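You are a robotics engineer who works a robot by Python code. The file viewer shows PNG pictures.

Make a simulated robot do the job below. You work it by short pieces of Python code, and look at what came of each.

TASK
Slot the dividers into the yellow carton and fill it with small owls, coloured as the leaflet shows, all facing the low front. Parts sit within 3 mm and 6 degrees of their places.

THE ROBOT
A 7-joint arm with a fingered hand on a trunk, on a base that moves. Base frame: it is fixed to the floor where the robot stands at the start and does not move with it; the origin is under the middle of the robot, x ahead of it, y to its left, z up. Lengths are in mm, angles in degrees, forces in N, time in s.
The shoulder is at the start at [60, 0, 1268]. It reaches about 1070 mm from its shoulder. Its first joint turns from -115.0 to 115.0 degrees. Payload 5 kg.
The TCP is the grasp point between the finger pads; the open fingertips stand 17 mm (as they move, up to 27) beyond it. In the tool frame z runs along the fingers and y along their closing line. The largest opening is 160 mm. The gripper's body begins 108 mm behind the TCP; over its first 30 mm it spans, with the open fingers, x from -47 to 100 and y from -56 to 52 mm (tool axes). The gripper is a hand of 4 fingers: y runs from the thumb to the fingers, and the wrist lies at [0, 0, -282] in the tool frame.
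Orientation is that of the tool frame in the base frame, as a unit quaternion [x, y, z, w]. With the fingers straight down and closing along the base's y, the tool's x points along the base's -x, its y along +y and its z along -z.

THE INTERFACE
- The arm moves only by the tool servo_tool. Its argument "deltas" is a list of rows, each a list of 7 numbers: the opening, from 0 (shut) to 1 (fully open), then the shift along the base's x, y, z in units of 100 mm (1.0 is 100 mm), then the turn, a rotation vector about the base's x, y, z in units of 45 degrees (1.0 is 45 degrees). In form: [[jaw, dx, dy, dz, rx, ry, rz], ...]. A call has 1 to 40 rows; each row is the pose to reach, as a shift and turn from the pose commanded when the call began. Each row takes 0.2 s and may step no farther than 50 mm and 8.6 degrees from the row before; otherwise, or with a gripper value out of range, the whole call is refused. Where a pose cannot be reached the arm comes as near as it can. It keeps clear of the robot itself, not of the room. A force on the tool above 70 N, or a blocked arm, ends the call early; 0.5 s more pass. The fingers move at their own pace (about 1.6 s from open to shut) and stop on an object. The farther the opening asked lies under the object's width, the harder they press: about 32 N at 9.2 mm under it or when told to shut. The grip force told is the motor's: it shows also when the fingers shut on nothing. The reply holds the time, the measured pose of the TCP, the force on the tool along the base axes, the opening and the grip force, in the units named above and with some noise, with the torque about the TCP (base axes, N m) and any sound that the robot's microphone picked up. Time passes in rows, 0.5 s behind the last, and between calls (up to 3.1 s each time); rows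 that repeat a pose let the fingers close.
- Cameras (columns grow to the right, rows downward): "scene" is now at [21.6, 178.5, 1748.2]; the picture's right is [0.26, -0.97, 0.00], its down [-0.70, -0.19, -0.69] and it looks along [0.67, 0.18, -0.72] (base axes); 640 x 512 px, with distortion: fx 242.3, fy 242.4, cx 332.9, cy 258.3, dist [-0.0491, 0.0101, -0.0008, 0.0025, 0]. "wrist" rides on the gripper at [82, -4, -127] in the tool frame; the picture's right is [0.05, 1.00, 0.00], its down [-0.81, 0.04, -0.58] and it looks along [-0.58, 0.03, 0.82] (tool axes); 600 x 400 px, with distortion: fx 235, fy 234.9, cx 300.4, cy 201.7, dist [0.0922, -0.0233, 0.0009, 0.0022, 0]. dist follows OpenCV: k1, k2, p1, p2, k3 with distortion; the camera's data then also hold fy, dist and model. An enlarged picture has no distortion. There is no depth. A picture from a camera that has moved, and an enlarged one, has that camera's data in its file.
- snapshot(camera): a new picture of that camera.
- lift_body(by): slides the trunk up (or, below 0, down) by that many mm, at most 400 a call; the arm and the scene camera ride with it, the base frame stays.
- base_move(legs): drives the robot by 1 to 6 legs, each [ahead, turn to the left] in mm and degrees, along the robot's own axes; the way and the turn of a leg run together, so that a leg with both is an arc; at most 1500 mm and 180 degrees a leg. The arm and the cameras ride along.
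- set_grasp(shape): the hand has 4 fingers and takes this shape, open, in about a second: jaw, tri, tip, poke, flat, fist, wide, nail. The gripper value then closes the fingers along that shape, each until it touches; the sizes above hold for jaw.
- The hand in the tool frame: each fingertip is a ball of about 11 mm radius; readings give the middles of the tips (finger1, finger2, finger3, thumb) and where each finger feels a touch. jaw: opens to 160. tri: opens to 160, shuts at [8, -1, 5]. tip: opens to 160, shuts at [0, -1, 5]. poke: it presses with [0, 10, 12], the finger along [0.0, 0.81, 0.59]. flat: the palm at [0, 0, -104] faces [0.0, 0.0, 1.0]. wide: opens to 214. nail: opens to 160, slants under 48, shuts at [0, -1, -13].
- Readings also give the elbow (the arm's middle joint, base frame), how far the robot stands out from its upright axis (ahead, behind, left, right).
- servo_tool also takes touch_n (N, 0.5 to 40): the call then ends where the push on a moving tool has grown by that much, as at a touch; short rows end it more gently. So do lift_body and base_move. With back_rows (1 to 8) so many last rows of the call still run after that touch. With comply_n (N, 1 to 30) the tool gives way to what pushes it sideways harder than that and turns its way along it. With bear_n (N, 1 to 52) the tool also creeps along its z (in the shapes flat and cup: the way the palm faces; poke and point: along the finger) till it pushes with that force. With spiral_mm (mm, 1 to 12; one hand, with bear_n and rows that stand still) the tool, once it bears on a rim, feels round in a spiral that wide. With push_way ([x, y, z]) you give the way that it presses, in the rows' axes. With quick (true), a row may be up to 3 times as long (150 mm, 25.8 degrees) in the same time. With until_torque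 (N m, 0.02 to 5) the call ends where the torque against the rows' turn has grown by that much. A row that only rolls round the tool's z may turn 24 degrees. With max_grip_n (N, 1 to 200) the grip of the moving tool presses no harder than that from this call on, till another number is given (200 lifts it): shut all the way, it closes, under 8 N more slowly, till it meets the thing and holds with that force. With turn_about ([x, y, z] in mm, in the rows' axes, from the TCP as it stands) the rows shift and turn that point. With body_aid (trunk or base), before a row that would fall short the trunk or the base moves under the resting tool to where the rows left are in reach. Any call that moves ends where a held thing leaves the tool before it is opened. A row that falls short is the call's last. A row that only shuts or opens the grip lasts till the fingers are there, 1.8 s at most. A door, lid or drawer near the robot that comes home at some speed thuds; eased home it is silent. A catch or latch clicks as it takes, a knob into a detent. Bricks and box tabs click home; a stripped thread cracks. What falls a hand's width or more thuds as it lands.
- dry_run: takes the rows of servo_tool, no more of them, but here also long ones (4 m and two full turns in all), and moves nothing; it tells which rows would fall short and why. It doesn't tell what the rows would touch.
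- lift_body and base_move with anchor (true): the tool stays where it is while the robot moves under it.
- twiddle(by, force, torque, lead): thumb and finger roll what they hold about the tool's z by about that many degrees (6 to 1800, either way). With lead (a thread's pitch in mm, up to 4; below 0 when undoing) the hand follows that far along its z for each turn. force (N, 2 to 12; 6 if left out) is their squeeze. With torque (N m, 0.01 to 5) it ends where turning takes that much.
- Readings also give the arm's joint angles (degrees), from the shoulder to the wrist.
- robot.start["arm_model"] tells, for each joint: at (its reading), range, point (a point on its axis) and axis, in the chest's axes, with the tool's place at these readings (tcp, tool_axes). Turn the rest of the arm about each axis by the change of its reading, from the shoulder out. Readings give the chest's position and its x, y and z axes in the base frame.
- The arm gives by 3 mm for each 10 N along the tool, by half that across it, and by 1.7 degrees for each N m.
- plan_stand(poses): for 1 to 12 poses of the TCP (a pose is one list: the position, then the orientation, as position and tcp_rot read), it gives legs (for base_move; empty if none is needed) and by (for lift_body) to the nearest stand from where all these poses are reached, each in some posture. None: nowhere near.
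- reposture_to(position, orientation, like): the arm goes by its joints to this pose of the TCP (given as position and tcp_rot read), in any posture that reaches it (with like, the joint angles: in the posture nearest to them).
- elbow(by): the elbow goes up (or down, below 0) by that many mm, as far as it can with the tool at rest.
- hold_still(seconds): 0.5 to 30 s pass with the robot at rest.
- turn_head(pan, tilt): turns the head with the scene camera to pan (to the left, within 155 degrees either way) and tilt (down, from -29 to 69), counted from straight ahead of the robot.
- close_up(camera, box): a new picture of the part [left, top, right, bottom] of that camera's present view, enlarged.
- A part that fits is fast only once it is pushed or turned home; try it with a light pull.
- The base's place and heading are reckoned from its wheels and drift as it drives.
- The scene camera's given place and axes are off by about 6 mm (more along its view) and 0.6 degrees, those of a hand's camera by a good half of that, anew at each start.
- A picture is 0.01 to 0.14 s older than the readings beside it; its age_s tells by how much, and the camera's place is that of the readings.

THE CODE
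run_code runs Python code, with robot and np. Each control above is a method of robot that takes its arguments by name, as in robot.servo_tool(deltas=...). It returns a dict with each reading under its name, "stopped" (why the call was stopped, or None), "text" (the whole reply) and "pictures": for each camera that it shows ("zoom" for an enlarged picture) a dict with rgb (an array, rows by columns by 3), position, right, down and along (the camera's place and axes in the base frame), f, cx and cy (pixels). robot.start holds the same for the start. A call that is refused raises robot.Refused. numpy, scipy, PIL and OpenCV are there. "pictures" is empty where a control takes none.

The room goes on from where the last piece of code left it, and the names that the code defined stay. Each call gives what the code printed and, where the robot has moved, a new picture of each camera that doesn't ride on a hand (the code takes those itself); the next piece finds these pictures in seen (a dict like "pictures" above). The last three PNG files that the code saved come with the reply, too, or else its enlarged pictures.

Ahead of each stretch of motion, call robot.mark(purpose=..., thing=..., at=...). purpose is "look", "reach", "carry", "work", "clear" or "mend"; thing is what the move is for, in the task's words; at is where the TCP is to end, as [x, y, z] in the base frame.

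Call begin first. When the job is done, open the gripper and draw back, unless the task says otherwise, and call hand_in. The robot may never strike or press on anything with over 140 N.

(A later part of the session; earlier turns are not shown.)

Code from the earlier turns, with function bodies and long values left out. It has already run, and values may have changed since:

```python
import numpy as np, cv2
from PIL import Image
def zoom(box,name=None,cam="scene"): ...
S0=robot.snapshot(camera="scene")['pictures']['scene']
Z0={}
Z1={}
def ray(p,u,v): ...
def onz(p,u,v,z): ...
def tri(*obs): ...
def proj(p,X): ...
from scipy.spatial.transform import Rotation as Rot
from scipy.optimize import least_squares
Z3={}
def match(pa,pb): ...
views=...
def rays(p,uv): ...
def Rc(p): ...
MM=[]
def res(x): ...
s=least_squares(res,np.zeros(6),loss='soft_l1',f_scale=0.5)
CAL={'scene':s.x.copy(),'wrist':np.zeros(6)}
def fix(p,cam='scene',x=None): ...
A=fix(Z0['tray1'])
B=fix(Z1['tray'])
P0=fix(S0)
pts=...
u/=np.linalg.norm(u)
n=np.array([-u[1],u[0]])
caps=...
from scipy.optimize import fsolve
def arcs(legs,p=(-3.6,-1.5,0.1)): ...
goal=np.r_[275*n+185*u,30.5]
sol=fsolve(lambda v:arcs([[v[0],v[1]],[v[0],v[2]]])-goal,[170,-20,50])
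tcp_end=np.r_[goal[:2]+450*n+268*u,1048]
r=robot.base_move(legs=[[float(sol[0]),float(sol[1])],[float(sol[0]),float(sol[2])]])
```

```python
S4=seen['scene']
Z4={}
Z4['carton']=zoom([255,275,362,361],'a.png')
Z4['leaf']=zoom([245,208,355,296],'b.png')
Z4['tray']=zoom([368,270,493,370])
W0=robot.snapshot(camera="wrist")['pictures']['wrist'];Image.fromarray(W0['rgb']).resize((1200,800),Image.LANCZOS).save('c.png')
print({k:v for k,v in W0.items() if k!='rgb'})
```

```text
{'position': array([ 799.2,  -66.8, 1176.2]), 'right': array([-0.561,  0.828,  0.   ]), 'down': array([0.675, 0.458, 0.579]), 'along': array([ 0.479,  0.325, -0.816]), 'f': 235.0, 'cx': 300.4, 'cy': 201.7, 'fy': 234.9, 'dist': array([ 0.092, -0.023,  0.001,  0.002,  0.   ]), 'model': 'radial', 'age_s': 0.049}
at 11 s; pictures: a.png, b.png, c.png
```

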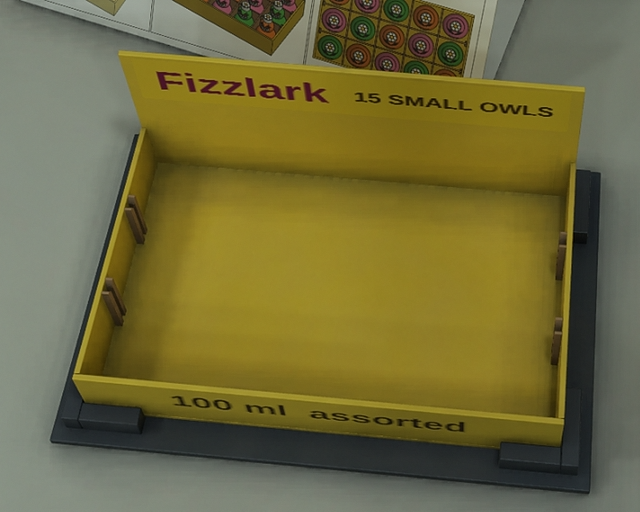

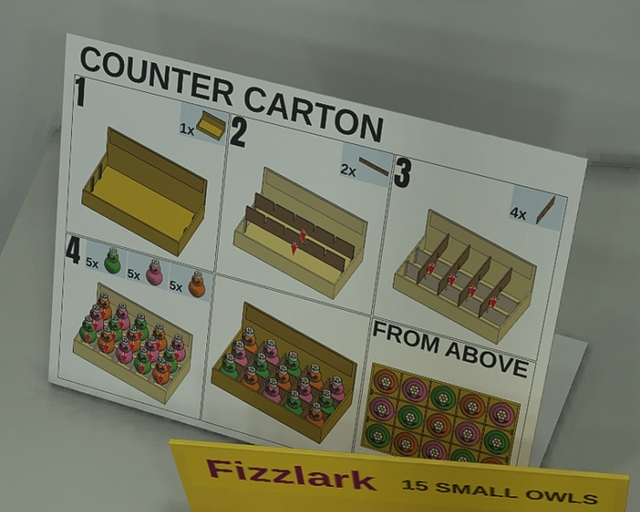

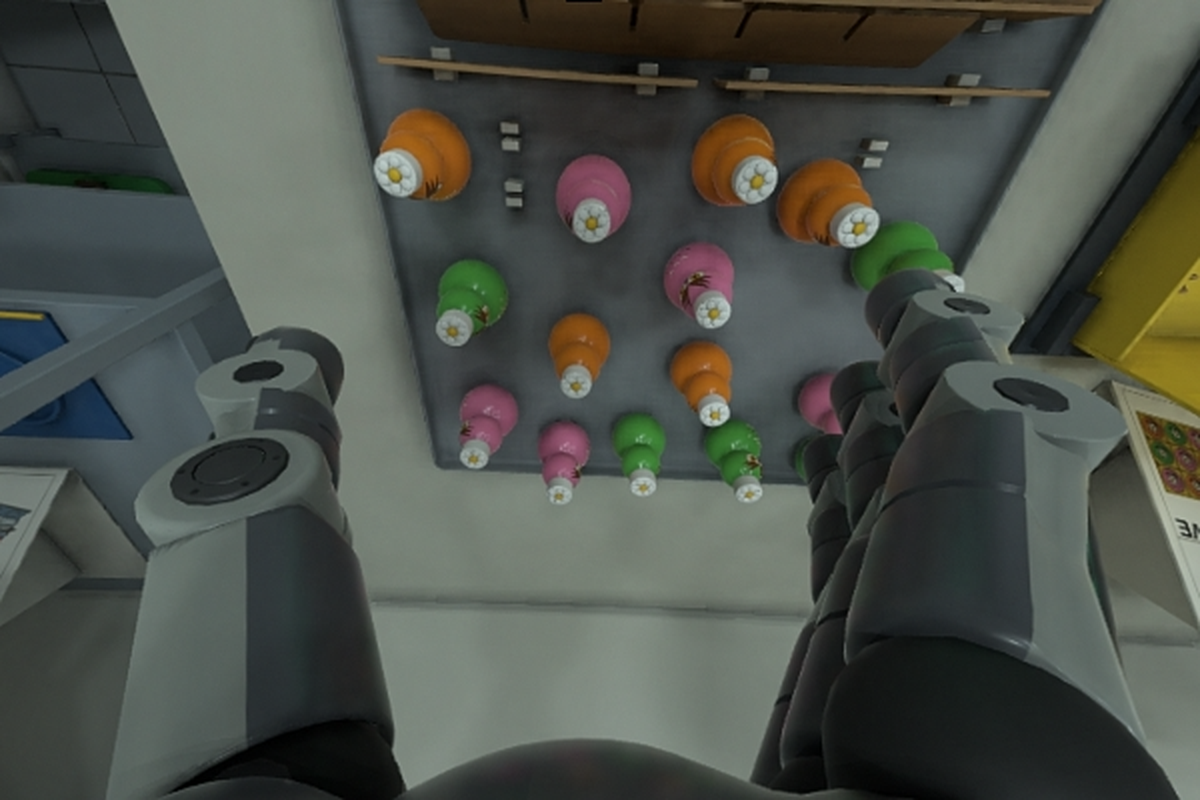

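```python
ZW0={}
ZW0['l']=zoom([180,0,380,133],None,'wrist')
ZW0['r']=zoom([370,0,570,133],None,'wrist')
Image.fromarray(np.hstack([ZW0['l']['rgb'],ZW0['r']['rgb']])).save('a.png')
Z4['div']=zoom([375,325,460,393],'b.png')
Z4['leafb']=zoom([300,258,345,294],'c.png')
```

```text
at 11 s; pictures: a.png, b.png, c.png
```

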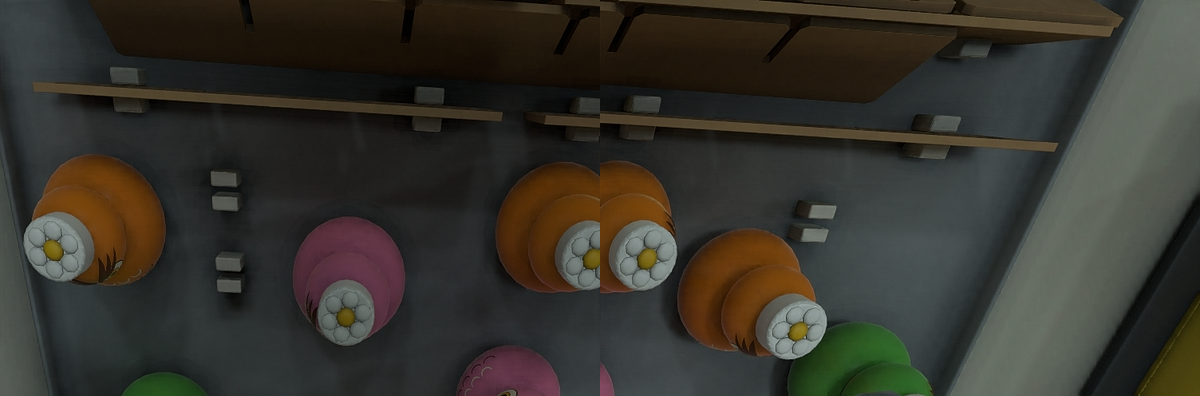

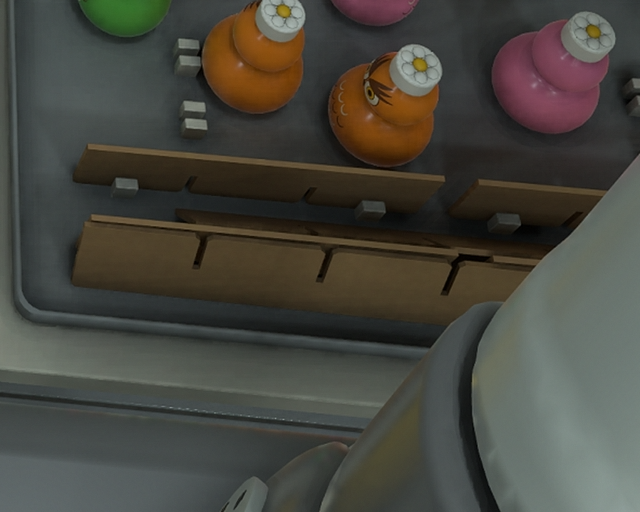

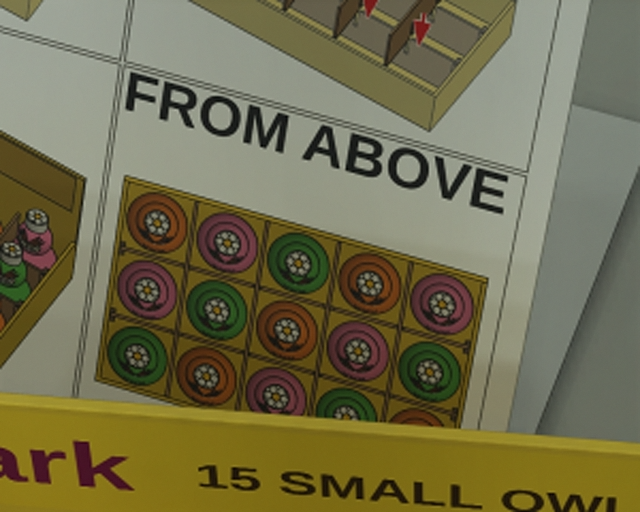

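```python
import pickle
def dots(p,amin=12):
    hsv=cv2.cvtColor(p['rgb'],cv2.COLOR_RGB2HSV).astype(int)
    m=((hsv[...,0]>=18)&(hsv[...,0]<=32)&(hsv[...,1]>110)&(hsv[...,2]>50)).astype(np.uint8)
    nl,lab,st,ce=cv2.connectedComponentsWithStats(m)
    out=[]
    for i in range(1,nl):
        x,y,w,h,a=st[i]
        if a<amin or a>3000 or a<0.55*w*h or max(w,h)>2.6*min(w,h): continue
        k=max(2,int(0.25*max(w,h)))
        mi=(lab==i).astype(np.uint8)
        ring=cv2.dilate(mi,np.ones((2*k+5,2*k+5),np.uint8))-cv2.dilate(mi,np.ones((5,5),np.uint8))
        if (hsv[...,1][ring>0]<70).mean()<0.8: continue
        if x<=1 or y<=1 or x+w>=m.shape[1]-1 or y+h>=m.shape[0]-1: continue
        reg=cv2.dilate(mi,np.ones((5,5),np.uint8))>0
        rgb=p['rgb'].astype(float);yl=(rgb[...,0]+rgb[...,1])/2-rgb[...,2]
        wgt=np.clip(yl-np.median(yl[ring>0]),0,None)*reg
        wgt=np.minimum(wgt,np.percentile(wgt[mi>0],50))
        yy,xx=np.nonzero(reg);ww=wgt[yy,xx]
        out.append(((xx*ww).sum()/ww.sum(),(yy*ww).sum()/ww.sum(),a))
    return out
def zat(cam,full,X,w=None):
    uv=proj(fix(full,cam),X)[0]
    W,H=(640,512) if cam=='scene' else (600,400)
    w=w or W/6;h=w*H/W
    l=min(max(uv[0]-w/2,0),W-w);t=min(max(uv[1]-h/2,0),H-h)
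    return zoom([int(round(l)),int(round(t)),int(round(l+w)),int(round(t+h))],None,cam)
OW=np.array([onz(A,*c,857) for c in caps])
COL=list('GGGPPPOOGPPOGOO')
ZWo=[zat('wrist',W0,o-[0,0,15]) for o in OW]
Z4['t1']=zoom([370,268,476,353])
for p in [Z4['t1'],Z0['tray1'],Z3['tray1'],Z1['tray']]:
    print(len(dots(p)))
for i,p in enumerate(ZWo): print(i,[tuple(np.round(d,1)) for d in dots(p)],proj(p,OW[i]))
def grid(ims,nc,sc=1.0):
    ims=[cv2.resize(i,None,fx=sc,fy=sc,interpolation=cv2.INTER_AREA) if sc!=1 else i for i in ims]
    while len(ims)%nc: ims.append(np.zeros_like(ims[0]))
    return np.vstack([np.hstack(ims[k:k+nc]) for k in range(0,len(ims),nc)])
def save(im,nm): Image.fromarray(im).save(nm)
save(grid([p['rgb'] for p in ZWo],4,0.6),'a.png');save(Z4['t1']['rgb'],'b.png')
```

```text
13
15
15
12
0 [(np.float64(91.8), np.float64(227.2), np.float64(343.0))] [[322.364 230.676]]
1 [(np.float64(271.4), np.float64(45.7), np.float64(511.0)), (np.float64(56.2), np.float64(264.4), np.float64(357.0)), (np.float64(371.3), np.float64(281.7), np.float64(352.0))] [[314.886 230.497]]
2 [(np.float64(562.9), np.float64(68.5), np.float64(501.0)), (np.float64(350.9), np.float64(283.9), np.float64(351.0)), (np.float64(101.4), np.float64(308.7), np.float64(336.0))] [[305.025 231.2  ]]
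3 [(np.float64(81.3), np.float64(171.5), np.float64(421.0)), (np.float64(337.0), np.float64(283.7), np.float64(342.0))] [[295.976 231.544]]
4 [(np.float64(317.5), np.float64(280.7), np.float64(404.0))] [[281.498 230.477]]
5 [] [[329.245 226.633]]
6 [(np.float64(369.7), np.float64(275.0), np.float64(498.0))] [[311.109 229.219]]
7 [(np.float64(339.6), np.float64(276.1), np.float64(575.0))] [[293.899 225.933]]
8 [(np.float64(319.2), np.float64(274.2), np.float64(722.0))] [[280.784 223.404]]
9 [(np.float64(371.9), np.float64(263.8), np.float64(766.0))] [[313.605 218.54 ]]
10 [(np.float64(345.3), np.float64(251.4), np.float64(1076.0))] [[294.633 210.729]]
11 [(np.float64(308.7), np.float64(256.5), np.float64(1338.0))] [[270.606 207.617]]
12 [(np.float64(189.4), np.float64(62.2), np.float64(1030.0))] [[336.649 220.143]]
13 [(np.float64(122.0), np.float64(103.2), np.float64(1187.0)), (np.float64(414.6), np.float64(243.6), np.float64(1026.0))] [[328.282 213.546]]
14 [(np.float64(392.7), np.float64(239.1), np.float64(1244.0))] [[319.573 207.324]]
at 11 s; pictures: a.png, b.png
```

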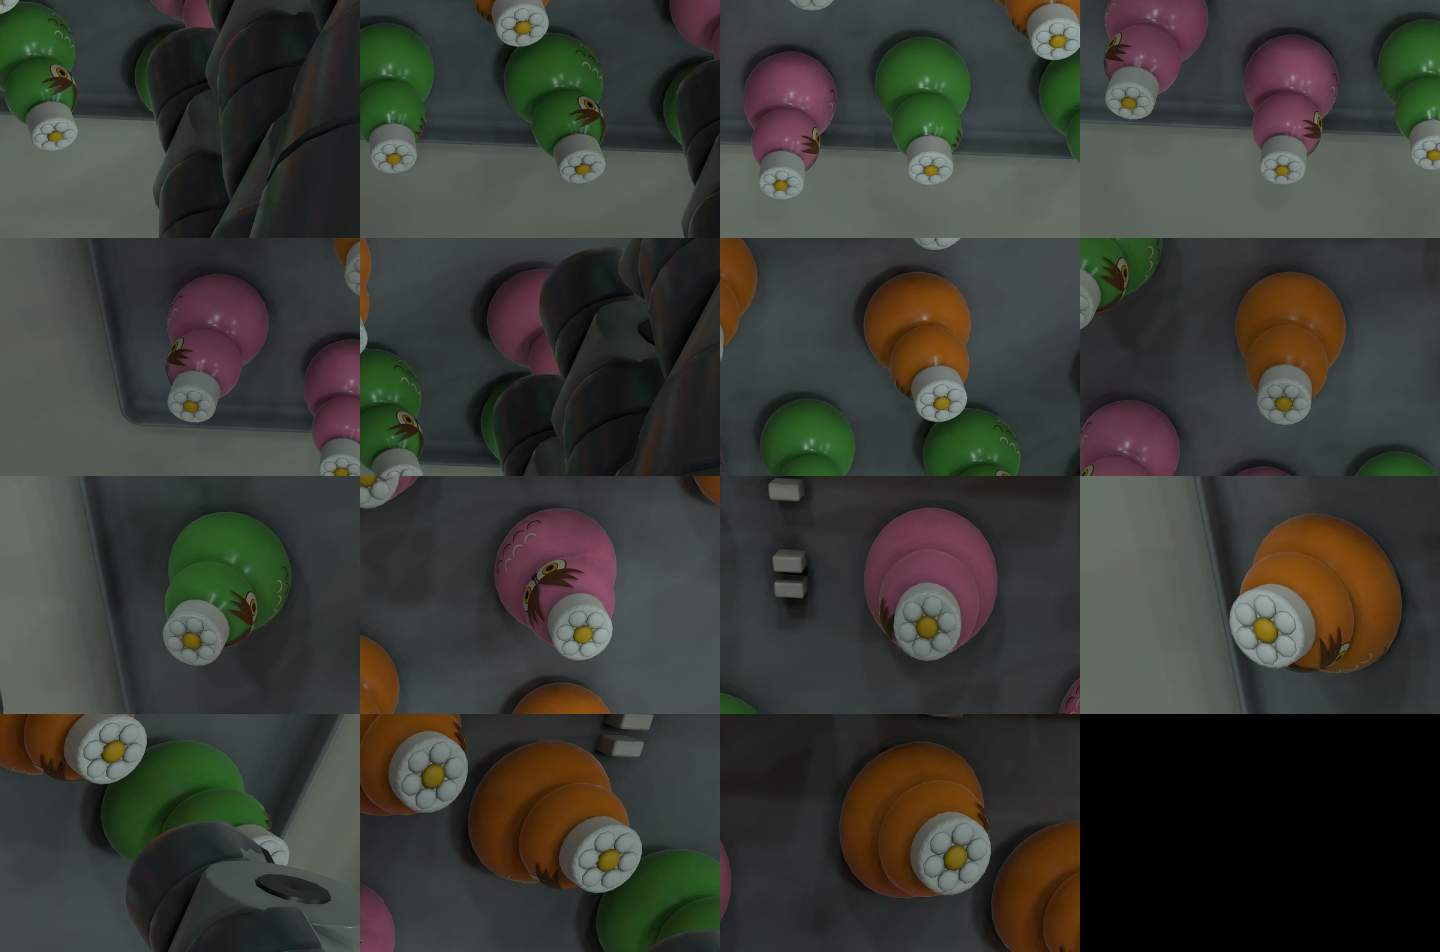

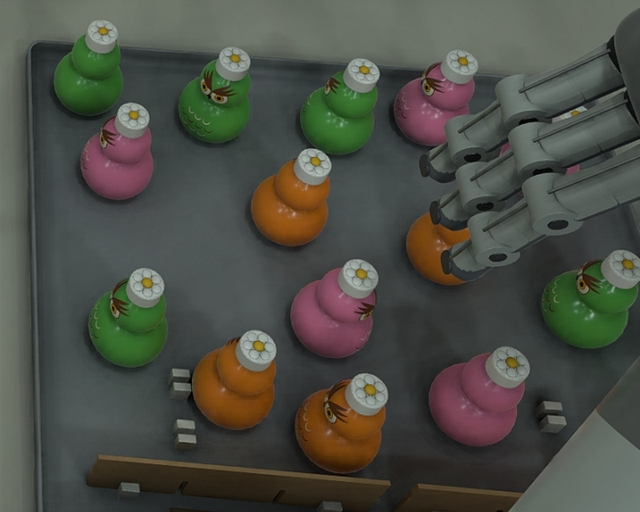

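```python
OBS=[]  # (cam, epoch, picture, ray in camera axes, point id, sigma_px)
def add_dots(p,cam,epoch,P,tol=60,sig=0.5,ids=None):
    uv=proj(fix(p,cam),P);n=0
    for u_,v_,a in dots(p):
        d=np.hypot(uv[:,0]-u_,uv[:,1]-v_);i=int(d.argmin())
        if d[i]<tol and (ids is None or i in ids):
            OBS.append((cam,epoch,p,rays(p,[u_,v_])[0],i,sig));n+=1
    return n
for p in [Z0['tray1'],Z3['tray1'],Z1['tray'],Z0['tray2'],Z1['div']]: print(add_dots(p,'scene',0,OW,25))
print(add_dots(Z4['t1'],'scene',1,OW,45))
for i,p in enumerate(ZWo): print(add_dots(p,'wrist',1,OW,100,ids=[i]),end=' ')
def ba_res(x):
    cs,cw,bs,zc=x[:6],x[6:12],x[12:15],x[15]
    P=np.c_[x[16:46].reshape(-1,2),np.full(15,zc)]
    out=[]
    Rb=Rot.from_rotvec([0,0,bs[2]/1000]).as_matrix()
    for cam,ep,p,d,i,sig in OBS:
        c=cs if cam=='scene' else cw
        R=Rc(p);o=p['position']+R@c[3:];R=R@Rot.from_rotvec(c[:3]/1000).as_matrix()
        if ep==0: o=Rb@o+[bs[0],bs[1],0];R=Rb@R
        v=R.T@(P[i]-o)
        out+=list((v[:2]/v[2]-d[:2]/d[2])*p['f']/sig)
    return np.r_[out,res(cs)[:-6:7]*1.0,cs[:3]/7,cs[3:]/[4,4,6],cw[:3]/4,cw[3:]/[2.5,2.5,3.5],bs/30]
x0=np.r_[CAL['scene'],np.zeros(9),857,OW[:,:2].ravel()]
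s=least_squares(ba_res,x0,loss='soft_l1')
sd=np.sqrt(np.diag(np.linalg.inv(s.jac.T@s.jac)))
print();print(s.x[:16]);print(sd[:16]);print(np.abs(s.fun[:2*len(OBS)]).mean(),np.abs(s.fun[:2*len(OBS)]).max())
print(s.fun[:2*len(OBS)].reshape(-1,2)[-26:].T)
```

```text
15
15
12
10
9
13
0 1 1 1 1 0 1 1 1 1 1 1 0 1 1 
[ -0.98    1.988  -5.158   7.48    3.002  -0.682   1.829  -3.87   -3.747   0.001  -3.553  -0.09    9.067  -4.071  11.91  876.07 ]
[0.372 1.277 1.136 0.387 1.618 1.052 1.347 2.069 1.612 1.816 1.383 2.824 1.073 0.939 0.903 3.492]
0.18805895658234306 3.4247920561408898
[[ 0.145 -0.085 -0.173 -0.397 -0.234 -0.179  3.425 -0.146  0.059  0.001 -0.131 -0.034  0.205  0.071 -0.087 -0.151 -0.178  0.203  0.033 -0.041  0.067 -0.067
   0.1   -0.017 -0.071  0.128]
 [ 0.129  0.161  0.079 -0.164  0.036  0.02   3.326 -0.002 -0.387 -0.219  0.16  -0.145 -0.338 -0.231 -0.042 -0.01  -0.19   0.382  0.058  0.04   0.023 -0.055
  -0.026 -0.005 -0.144 -0.001]]
at 11 s; pictures: none, as the robot has not moved
```

```python
XB=s.x.copy()
def setcal(x):
    global OW,BS
    CAL['scene']=x[:6].copy();CAL['wrist']=x[6:12].copy();BS=x[12:15].copy()
    OW=np.c_[x[16:46].reshape(-1,2),np.full(15,x[15])]
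setcal(XB)
def fix0(p):
    q=fix(p,'scene');Rb=Rot.from_rotvec([0,0,BS[2]/1000]).as_matrix()
    q['position']=Rb@q['position']+[BS[0],BS[1],0]
    for k in('right','down','along'): q[k]=Rb@q[k]
    return q
def bright(im,g=0.6): return (255*(im/255.)**g).astype(np.uint8)
def ticks(im,x0=0,y0=0,sc=1,step=50):
    im=im.copy();H,W=im.shape[:2]
    for x in range(int(np.ceil(x0/step))*step,int(x0+W/sc),step):
        X=int(round((x-x0+0.5)*sc-0.5));cv2.line(im,(X,0),(X,8),(255,255,0),1);cv2.putText(im,str(x),(X+2,20),0,0.4,(255,255,0),1)
    for y in range(int(np.ceil(y0/step))*step,int(y0+H/sc),step):
        Y=int(round((y-y0+0.5)*sc-0.5));cv2.line(im,(0,Y),(8,Y),(255,255,0),1);cv2.putText(im,str(y),(10,Y+4),0,0.4,(255,255,0),1)
    return im
def crop(p,box,sc=3,g=0.7,step=20):
    im=p['rgb'] if isinstance(p,dict) else p
    l,t,r_,b=box
    return ticks(cv2.resize(bright(im[t:b,l:r_],g),None,fx=sc,fy=sc,interpolation=cv2.INTER_CUBIC),l,t,sc,step)
ZW0['dl']=zoom([455,0,565,73],None,'wrist')
ZW0['dr']=zoom([175,0,285,73],None,'wrist')
ZW0['dm']=zoom([290,0,400,73],None,'wrist')
save(np.vstack([crop(ZW0['dl'],(0,0,600,300),2,0.55,50),crop(ZW0['dr'],(0,0,600,300),2,0.55,50)]),'a.png')
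save(crop(Z4['div'],(0,100,600,350),2,0.6,50),'b.png')
save(crop(ZW0['dm'],(0,0,600,300),2,0.55,50),'c.png')
```

```text
at 11 s; pictures: a.png, b.png, c.png
```

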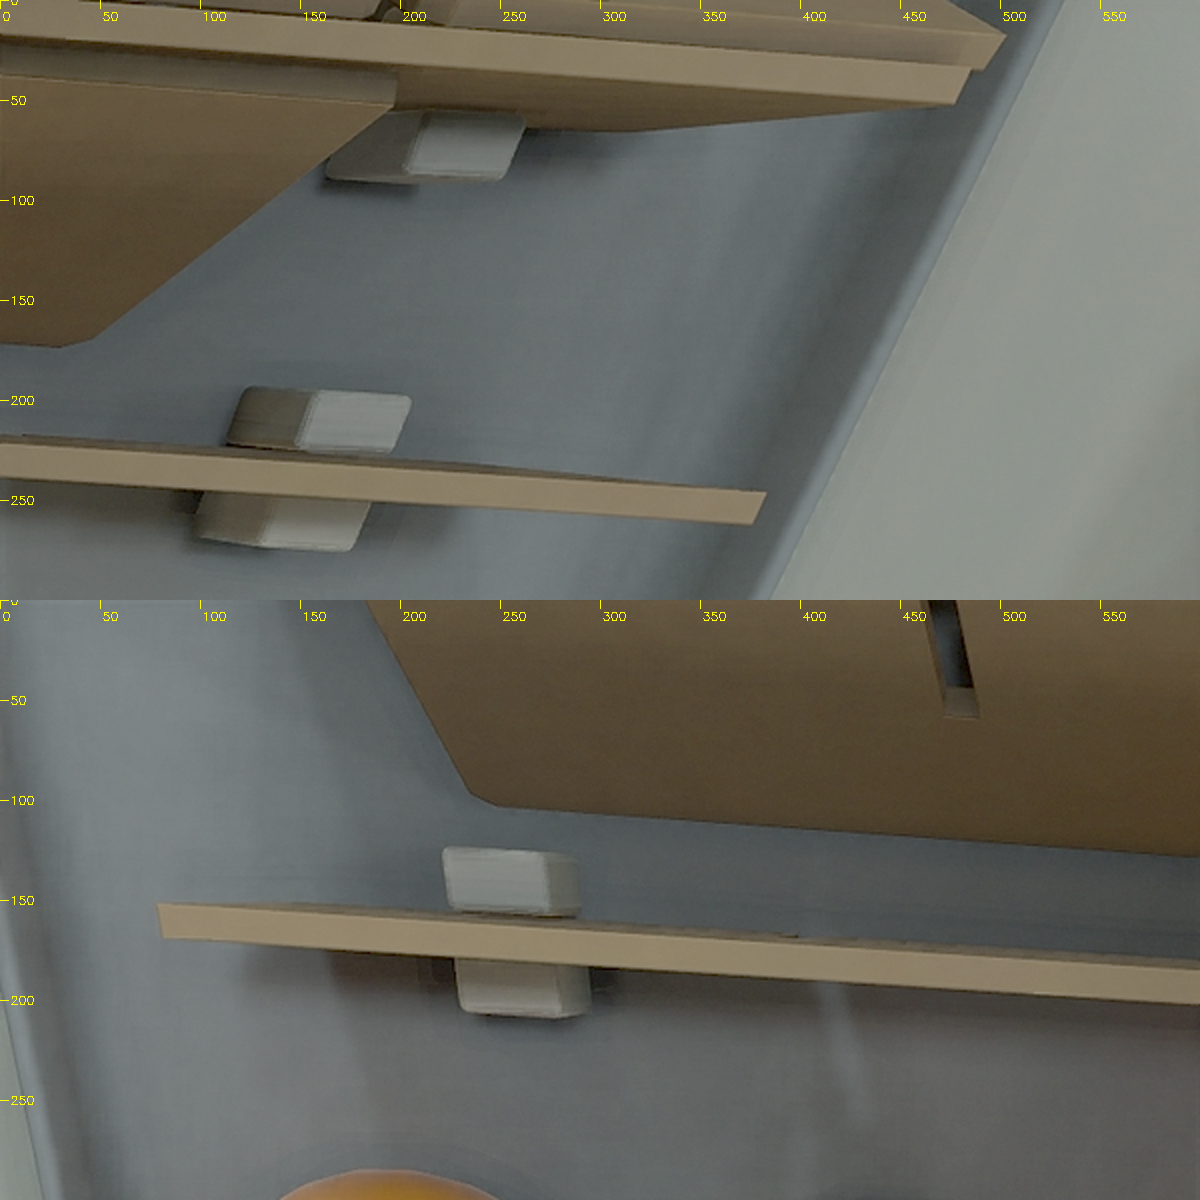

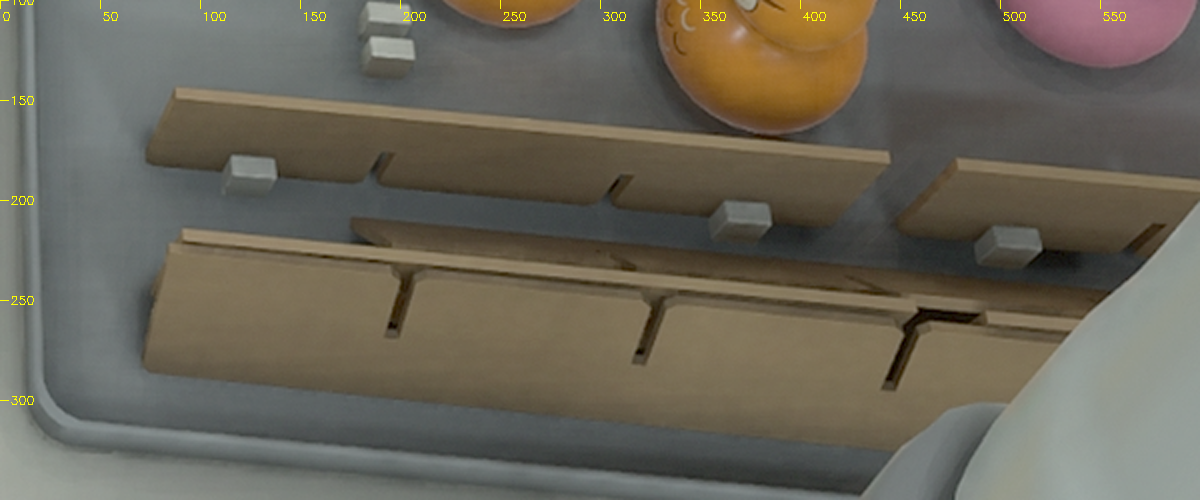

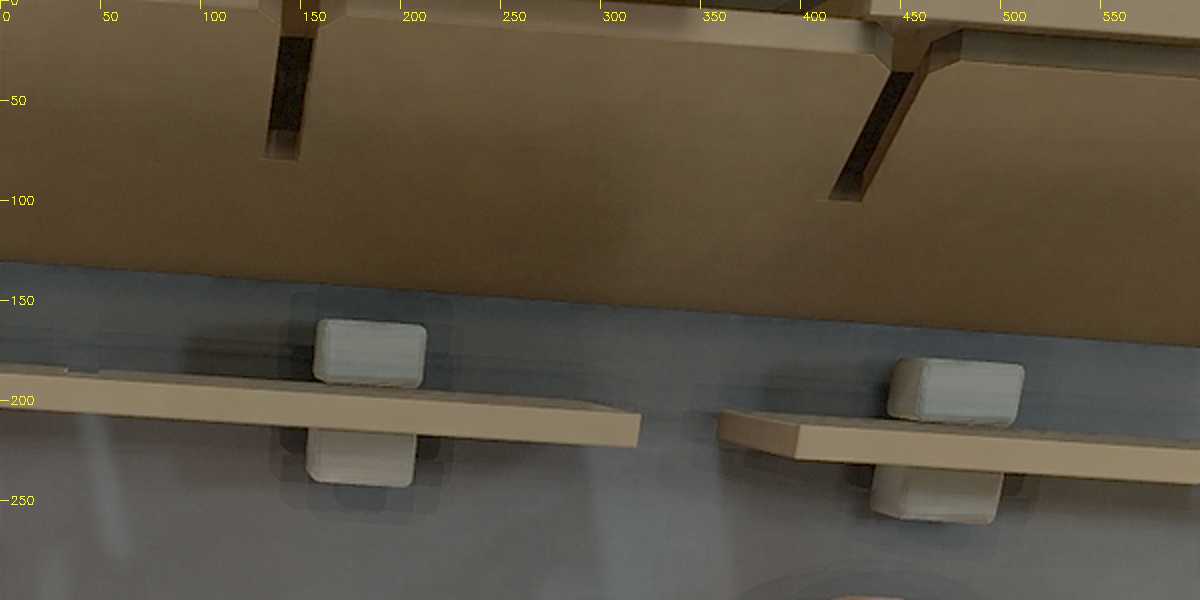

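```python
np.set_printoptions(precision=2,suppress=True,linewidth=160)
D=fix(Z4['div']);WL=fix(ZW0['dl'],'wrist');WR=fix(ZW0['dr'],'wrist');WM=fix(ZW0['dm'],'wrist')
a,e1=tri((D,88,144),(WL,376,262));b,e2=tri((D,444,175.5),(WM,398,228.5));print(a,e1,b,e2)
d=(b-a)[:2];TH=np.degrees(np.arctan2(d[0],-d[1]));print('heading',TH,np.linalg.norm(d))
def setframe(th):
    global RT
    RT=Rot.from_euler('z',th,degrees=True).as_matrix()
setframe(TH)
T=lambda X: np.array(X)@RT      # base -> table (x in, y left)
Bs=lambda X: np.array(X)@RT.T   # table -> base
def tt(nm,*o):
    X,e=tri(*o);print(nm,T(X),e);return T(X)
tt('SBL top L back',(D,88,144),(WL,376,262))
tt('SBL top L front',(D,86,150),(WL,383,246))
tt('SBL top R back',(D,444,175.5),(WM,398,228.5))
tt('SBR top L back',(D,478.5,179),(WM,318,222.5))
tt('SFL top L back',(D,91,214.5),(WL,477,51.5))
tt('SFL top L front',(D,90,221),(WL,485,35))
tt('L1 top L outer',(D,84,225),(WL,502.5,17.5))
tt('L2 bottom L',(D,175,208),(WL,44,170))
tt('clip top',(D,138,179),(WL,196,226))
tt('clip top2',(D,385,201.5),(WM,455,210))
```

```text
[673.84 154.37 834.99] [0.2, 0.2] [768.28  -1.78 835.03] [0.0, 0.0]
heading 31.167367055817206 182.49088758733595
SBL top L back [ 656.47 -216.65  834.99] [0.2, 0.2]
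SBL top L front [ 653.63 -215.73  833.64] [0.1, 0.1]
SBL top R back [ 656.47 -399.14  835.03] [0.0, 0.0]
SBR top L back [ 656.25 -416.48  835.18] [0.1, 0.1]
SFL top L back [ 620.21 -216.35  834.69] [0.0, 0.0]
SFL top L front [ 617.36 -215.78  833.82] [0.2, 0.2]
L1 top L outer [ 614.88 -213.    832.94] [0.3, 0.3]
L2 bottom L [ 644.02 -270.66  787.61] [0.1, 0.1]
clip top [ 650.75 -245.72  812.56] [2.1, 2.1]
clip top2 [ 653.19 -379.13  800.14] [0.0, 0.0]
at 11 s; pictures: none, as the robot has not moved
```

```python
def tz(nm,p,u_,v_,z): 
    X=T(onz(p,u_,v_,z));print(nm,X);return X
def onx(p,u_,v_,x,ax=0):
    o,d=ray(p,u_,v_);o=T(o);d=T(d);return o+d*(x-o[ax])/d[ax]
tz('L1 bottom L',D,72,283,789)
tz('L1 bottom mid',D,430,324,787.5)
tz('rim L inner bottom',D,28,250,786);tz('rim L top',D,16,250,795)
tz('rim F top',D,200,326,795)
tz('L2 top L',WL,197,54.5,832)
tz('L2 bottom R',WR,235,96,789);tz('L2 bottom',WM,300,152,787.5)
tz('SBR top R',WR,79,160,834.5)
tz('SFL right end',WM,435,5,834.5)
tz('SFL right end',D,458,251,834.5);tz('SFR left end',D,493,257,834.5)
for uv in [(197,262),(320,276),(445,290)]: print('L1 slot',T(onz(D,*uv,812)))
Q=fix0(Z0['tray2']);Q1=fix0(Z1['div'])
save(crop(Z0['tray2'],(380,170,630,360),4,0.7,20),'a.png')
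save(crop(Z4['carton'],(0,0,640,512),2,0.8,50),'b.png')
save(crop(Z1['div'],(340,0,500,160),5,0.7,20),'c.png')
```

```text
L1 bottom L [ 599.94 -213.43  789.  ]
L1 bottom mid [ 596.78 -396.72  787.5 ]
rim L inner bottom [ 615.58 -191.55  786.  ]
rim L top [ 612.07 -183.85  795.  ]
rim F top [ 582.86 -276.52  795.  ]
L2 top L [ 623.48 -270.76  832.  ]
L2 bottom R [ 641.78 -577.64  789.  ]
L2 bottom [ 643.97 -415.37  787.5 ]
SBR top R [ 654.87 -599.25  834.5 ]
SFL right end [ 619.16 -399.14  834.5 ]
SFL right end [ 618.87 -399.42  834.5 ]
SFR left end [ 617.49 -416.4   834.5 ]
L1 slot [ 608.97 -273.67  812.  ]
L1 slot [ 607.7  -335.66  812.  ]
L1 slot [ 606.54 -398.1   812.  ]
at 11 s; pictures: a.png, b.png, c.png
```

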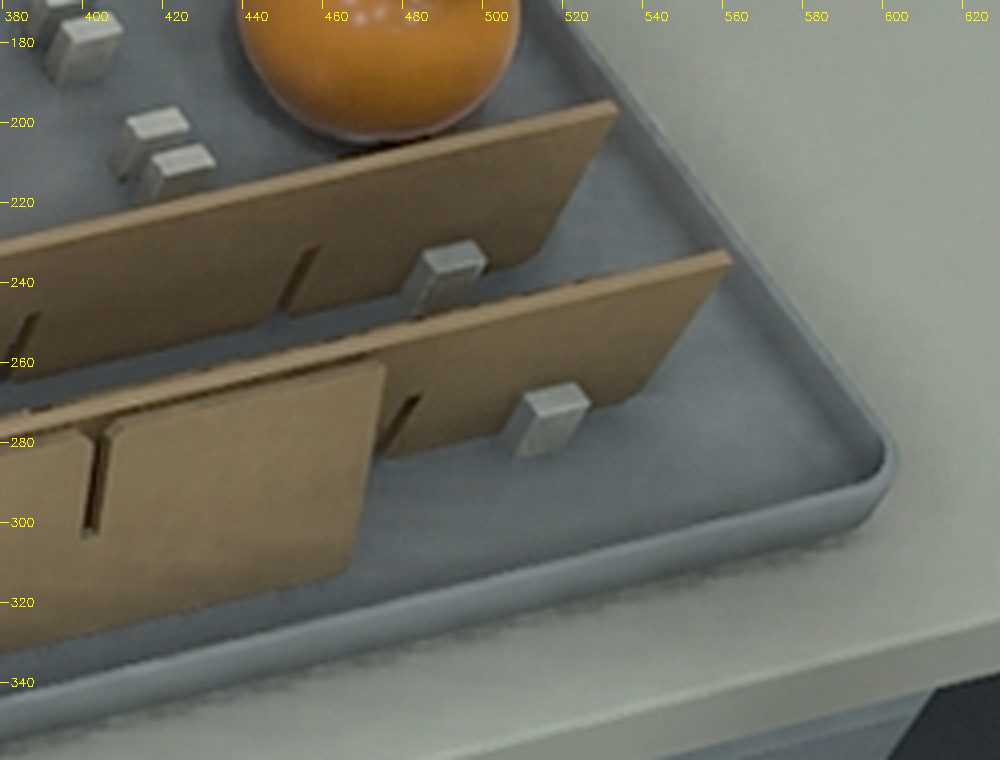

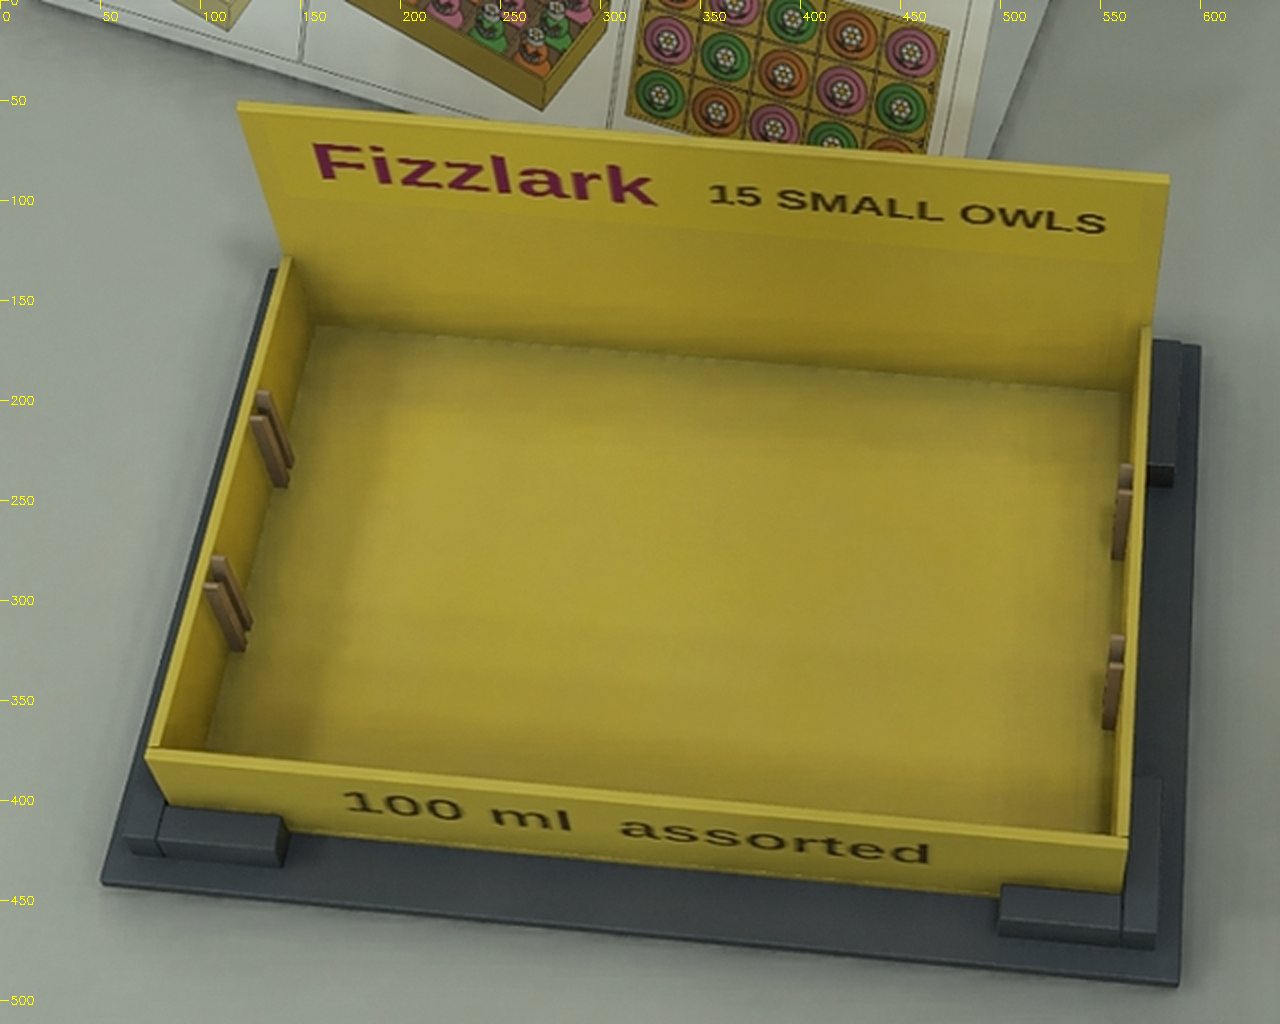

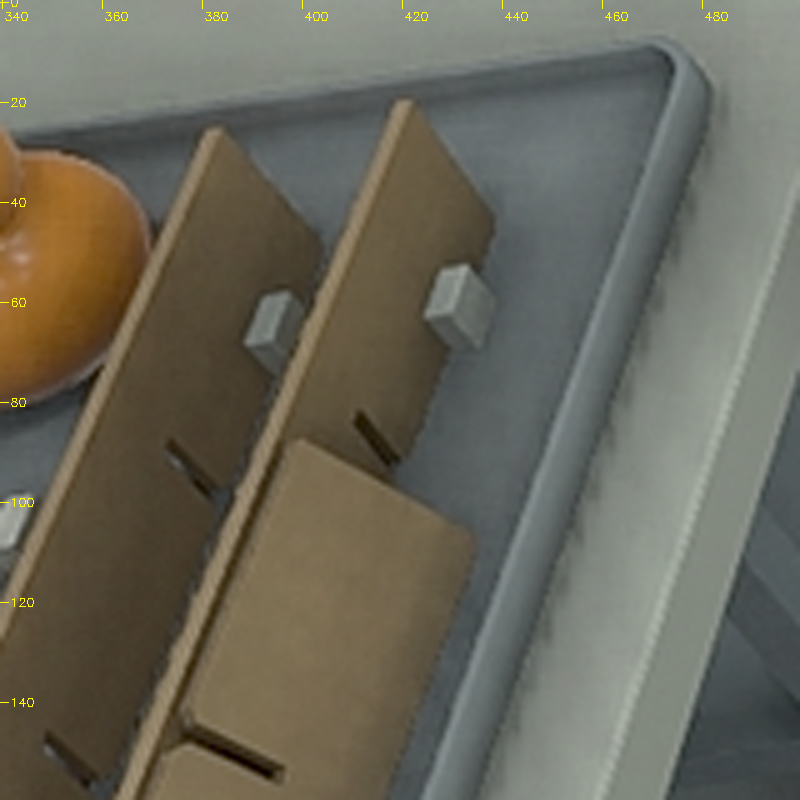

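```python
tz('L1 top R',Q,475.5,261,832.5);tz('L1 bot R',Q,466,311,789)
tz('SFR top R',Q,562,235,834.5);tz('SBR top R',Q,533.5,198,834.5)
tz('rim R top',Q,580,256,796);tz('rim F top',Q,540,298,796)
tt('rim corner',(Q,600,287),(Q1,476,12))
C4=fix(Z4['carton']);C0=fix0(Z0['carton']);C3=fix0(Z3['carton'])
save(np.vstack([np.hstack([crop(Z0['carton'],b,4,0.8,20) for b in [(70,110,190,230),(440,30,560,150)]]),np.hstack([crop(Z0['carton'],b,4,0.8,20) for b in [(90,350,210,470),(480,240,600,360)]])]),'a.png')
```

```text
L1 top R [ 611.86 -520.8   832.5 ]
L1 bot R [ 595.54 -517.99  789.  ]
SFR top R [ 615.07 -598.32  834.5 ]
SBR top R [ 652.78 -598.06  834.5 ]
rim R top [ 614.44 -630.55  796.  ]
rim F top [ 587.6  -575.97  796.  ]
rim corner [ 586.4  -631.06  790.96] [0.6, 0.6]
at 11 s; pictures: a.png
```

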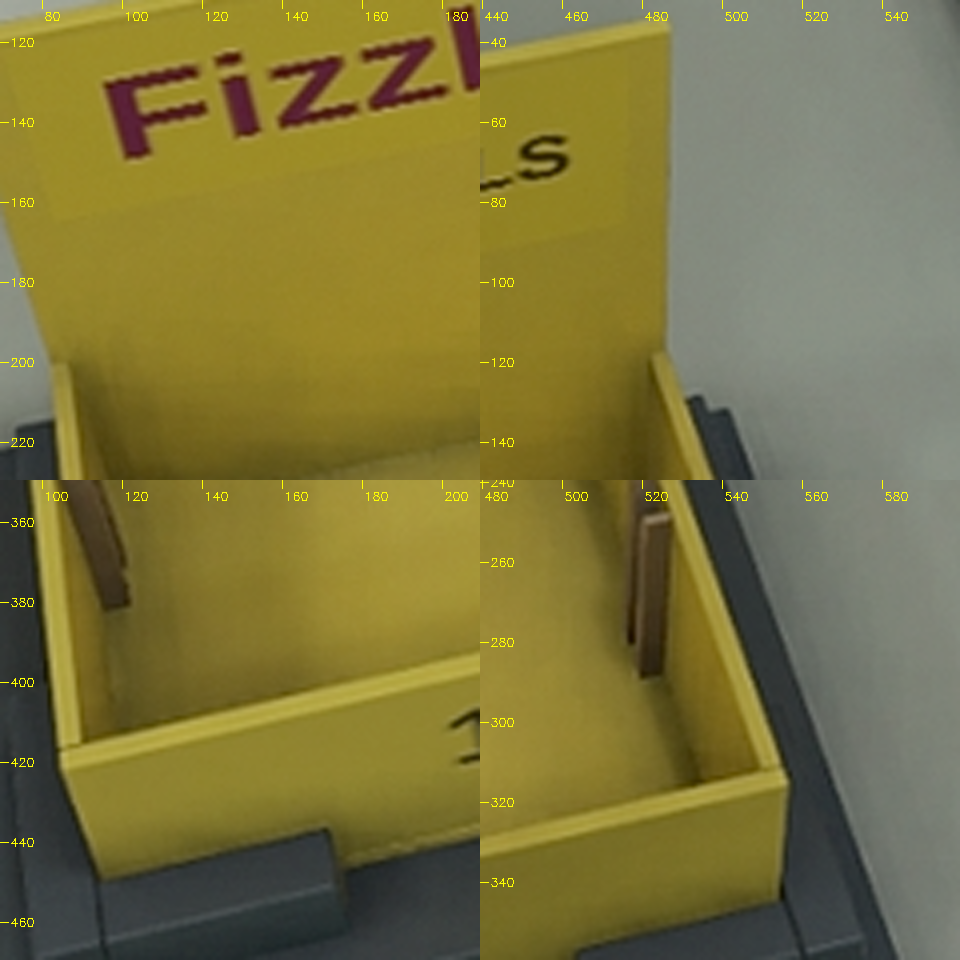

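```python
tt('front top L outer',(C4,72.5,378.5),(C0,104.5,421))
tt('front top R outer',(C4,564,422),(C0,556,316))
tt('header top R front',(C4,585,91),(C0,486.5,37))
tt('side top back L',(C4,143,129),(C0,84.5,200.5))
tt('side top back R',(C4,573,163),(C0,484,118))
tt('guide FR top',(C4,558,333),(C0,523,249))
tt('guide FR bot',(C4,554.5,364),(C0,522,288.5))
tt('guide FL bot',(C4,118,325),(C0,118.5,381))
print(T(OW))
print('base',T([346.6,-23.2,0]))
AM=robot.start['arm_model'];print(AM['range'])
```

```text
front top L outer [633.1  240.05 841.96] [0.3, 0.3]
front top R outer [635.47 -78.37 836.3 ] [0.4, 0.4]
header top R front [822.47 -78.02 934.61] [0.2, 0.2]
side top back L [817.81 237.4  845.36] [0.4, 0.4]
side top back R [820.   -76.02 842.15] [0.1, 0.1]
guide FR top [692.36 -71.04 841.83] [0.3, 0.3]
guide FR bot [692.92 -71.73 787.89] [0.0, 0.0]
guide FL bot [691.12 233.73 792.55] [0.1, 0.1]
[[ 964.23 -228.86  876.07]
 [ 947.89 -325.31  876.07]
 [ 946.1  -419.37  876.07]
 [ 960.99 -493.87  876.07]
 [ 920.27 -565.72  876.07]
 [ 890.46 -246.75  876.07]
 [ 863.09 -371.52  876.07]
 [ 841.95 -481.3   876.07]
 [ 801.47 -568.1   876.07]
 [ 777.95 -388.96  876.07]
 [ 723.68 -474.17  876.07]
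 [ 705.03 -586.53  876.07]
 [ 758.23 -246.5   876.07]
 [ 720.28 -314.56  876.07]
 [ 697.14 -380.87  876.07]]
base [ 284.56 -199.23    0.  ]
[[-112.0, 112.0], [-18.0, 155.0], [-147.0, 147.0], [2.0, 147.0], [-164.0, 164.0], [-164.0, 164.0], [-172.0, 172.0]]
at 11 s; pictures: none, as the robot has not moved
```

```python
LAST=[r]
def RpT(psi,tx=0,ty=0):
    """tool orientation in table frame: yaw psi, then tilt about table x (tx) and table y (ty)"""
    R0=np.array([[-1,0,0],[0,1,0],[0,0,-1.]])
    return Rot.from_rotvec(np.radians([tx,ty,0])).as_matrix()@Rot.from_euler('z',psi,degrees=True).as_matrix()@R0
def pose(r):
    return T(r['position']),RT.T@Rot.from_quat(r['tcp_rot']).as_matrix()
def yaw(R):
    return np.degrees(np.arctan2(-R[0,1],R[1,1]))
p0,R0_=pose(r);print(p0,yaw(R0_))
def dry(ways,start=None,g=0.3):
    p0,R0=start or pose(LAST[0]);rows=[]
    for p,R in ways:
        rv=Rot.from_matrix(RT@R@R0.T@RT.T).as_rotvec()
        rows.append([g,*(Bs(np.array(p)-p0)/100),*(np.degrees(rv)/45)])
    return robot.dry_run(deltas=[[float(a) for a in x] for x in rows])['text']
print(dry([([620,-400,1000],RpT(30)),([605,-200,900],RpT(60)),([605,-200,830],RpT(90)),([696,220,900],RpT(90))]))
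print(dry([([620,-500,1000],RpT(-45)),([605,-530,830],RpT(-90)),([605,-200,830],RpT(-90)),([650,-100,950],RpT(0)),([696,-60,900],RpT(90))]))
print(dry([([620,-500,1000],RpT(30)),([605,-530,830],RpT(90))]))
```

```text
[ 731.28 -467.55 1048.7 ] 0.046523587914420725
would fall short: row 2, 3 (row 2: joint 4 at its end (1 is at the shoulder); short by 134.0 mm and 18.0 degrees; another posture of the arm reaches the last pose; with body_aid the robot looks for a place from which the rows are in reach)
fingertips at the last pose, as now bent (base frame): [[420.0, 477.0, 894.0], [405.0, 503.0, 894.0], [389.0, 529.0, 894.0], [561.0, 597.0, 896.0]]
every row is in reach
fingertips at the last pose, as now bent (base frame): [[565.0, 238.0, 894.0], [550.0, 263.0, 894.0], [534.0, 289.0, 894.0], [706.0, 357.0, 896.0]]
would fall short: row 2 (row 2: joint 7 at its end (1 is at the shoulder); short by 12.0 mm and 4.0 degrees; another posture of the arm reaches the last pose; with body_aid the robot looks for a place from which the rows are in reach)
fingertips at the last pose, as now bent (base frame): [[731.0, -212.0, 824.0], [715.0, -186.0, 824.0], [700.0, -160.0, 824.0], [871.0, -92.0, 826.0]]
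at 11 s; pictures: scene
```

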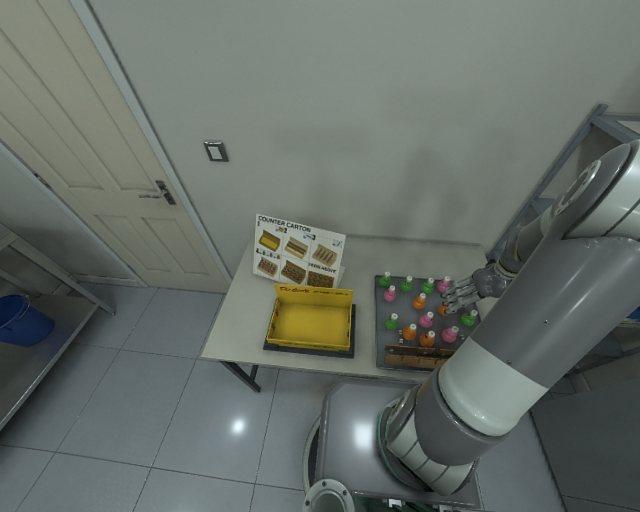

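```python
q_at=np.array(AM['at']);PT=np.array(AM['point']);AX=np.array(AM['axis']);AX/=np.linalg.norm(AX,axis=1)[:,None]
TA=np.array(AM['tool_axes']).T;TCP0=np.array(AM['tcp']);RNG=np.array(AM['range'])
def fk(q):
    R=np.eye(3);t=np.zeros(3);pts=[]
    for i in range(7):
        pts.append(R@PT[i]+t)
        Ri=Rot.from_rotvec(AX[i]*np.radians(q[i]-q_at[i])).as_matrix()
        t=t+R@(PT[i]-Ri@PT[i]);R=R@Ri
    return R@TCP0+t,R@TA,pts
CH=T(r['chest position']);CHR=RT.T@np.array(r['chest axes']).T
def ik(p,R,q0=None,q3=0):
    pc=CHR.T@(np.array(p)-CH);Rc_=CHR.T@R
    az=np.degrees(np.arctan2(pc[1],pc[0]-60))
    if q0 is None: q0=np.array([-az,35,0,110,-10,40,(-102.6-yaw(R)+az+180)%360-180])
    def f(q):
        a,b,_=fk(q);return np.r_[a-pc,300*Rot.from_matrix(b@Rc_.T).as_rotvec(),(q[2]-q3)*0.3]
    s=least_squares(f,q0);return s.x,np.linalg.norm(s.fun[:6])
for p in ([605,-530,820],[605,-200,825],[620,-407,825],[696,220,850],[696,-60,850],[758,80,850],[960,-494,870],[790,205,870],[665,-45,870]):
    for ps in (0,-90): 
        q,e=ik(p,RpT(ps));print(p,ps,np.round(q),round(e,1))
```

```text
[605, -530, 820] 0 [  52.   50.   -0.  121.   -3.   10. -144.] 0.0
[605, -530, 820] -90 [ 52.  50.  -0. 121.  -3.  10. -54.] 0.0
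[605, -200, 825] 0 [  1.  48.  -0. 146.   4. -16. -87.] 0.0
[605, -200, 825] -90 [  1.  48.   0. 146.   4. -16.   3.] 0.0
[620, -407, 825] 0 [  37.   48.   -0.  133.    1.   -1. -128.] 0.0
[620, -407, 825] -90 [ 37.  48.   0. 133.   1.  -1. -38.] 0.0
[696, 220, 850] 0 [-50.  54.   0. 100.  -8.  31. -48.] 0.0
[696, 220, 850] -90 [-50.  54.   0. 100.  -8.  31.  42.] 0.0
[696, -60, 850] 0 [-21.  44.   0. 130.  -2.   7. -70.] 0.0
[696, -60, 850] -90 [-21.  44.  -0. 130.  -2.   7.  20.] 0.0
[758, 80, 850] 0 [-34.  50.  -0. 109.  -6.  24. -62.] 0.0
[758, 80, 850] -90 [-34.  50.   0. 109.  -6.  24.  28.] 0.0
[960, -494, 870] 0 [  26.   66.   -0.   68.  -14.   54. -130.] 0.0
[960, -494, 870] -90 [ 26.  66.  -0.  68. -14.  54. -40.] 0.0
[790, 205, 870] 0 [-42.  56.  -0.  89. -10.  40. -58.] 0.0
[790, 205, 870] -90 [-42.  56.   0.  89. -10.  40.  32.] 0.0
[665, -45, 870] 0 [-26.  40.  -0. 135.  -2.   6. -66.] 0.0
[665, -45, 870] -90 [-26.  40.  -0. 135.  -2.   6.  24.] 0.0
at 11 s; pictures: none, as the robot has not moved
```

```python
def mark(purpose,thing,p): robot.mark(purpose=purpose,thing=thing,at=[round(float(a),1) for a in Bs(p)])
mark("reach","long divider",[661,-467,1049])
r=robot.base_move(legs=[[-70,0]])
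r=robot.set_grasp(shape="tip");LAST[0]=r
print(r['text'])
W1=robot.snapshot(camera="wrist")['pictures']['wrist'];save(cv2.resize(bright(W1['rgb'],0.7),None,fx=2,fy=2,interpolation=cv2.INTER_CUBIC),'a.png')
S5=robot.snapshot(camera="scene")['pictures']['scene']
p=zat('scene',S5,r['position']+np.array([0,0,50]),140);save(p['rgb'],'b.png')
```

```text
clock: 13.4
position: [806.2, -57.6, 1048.5]
tcp_rot: [-0.269, 0.963, 0.002, 0.0]
wrist_force: [-0.1, -0.1, 0.0]
torque: [0.01, 0.01, 0.05]
grip_width: 160.1
finger_force: 0.1
shape: tip
fingertips: [[29.9, 123.0, -13.8], [-0.6, 89.7, 6.0], [-30.3, 122.5, -13.7], [0.3, -92.5, 3.5]]
joint angles: [34.8, 23.3, -0.3, 116.9, -11.7, 46.2, -137.4]
elbow: [526.2, -37.5, 1608.7]
trunk travel left (down, up): [-877.0, 113.0]
robot x, y, heading: [284.0, -57.7, 31.2]
stands out: [513.0, 302.0, 345.0, 379.0]
chest position: [286.8, -57.4, 1268.3]
chest axes: [[0.8555, 0.5178, 0.0], [-0.5178, 0.8555, 0.0], [0.0001, 0.0, 1.0]]
head pan, tilt: [5.0, 49.9]
at 13 s; pictures: scene, a.png, b.png
```

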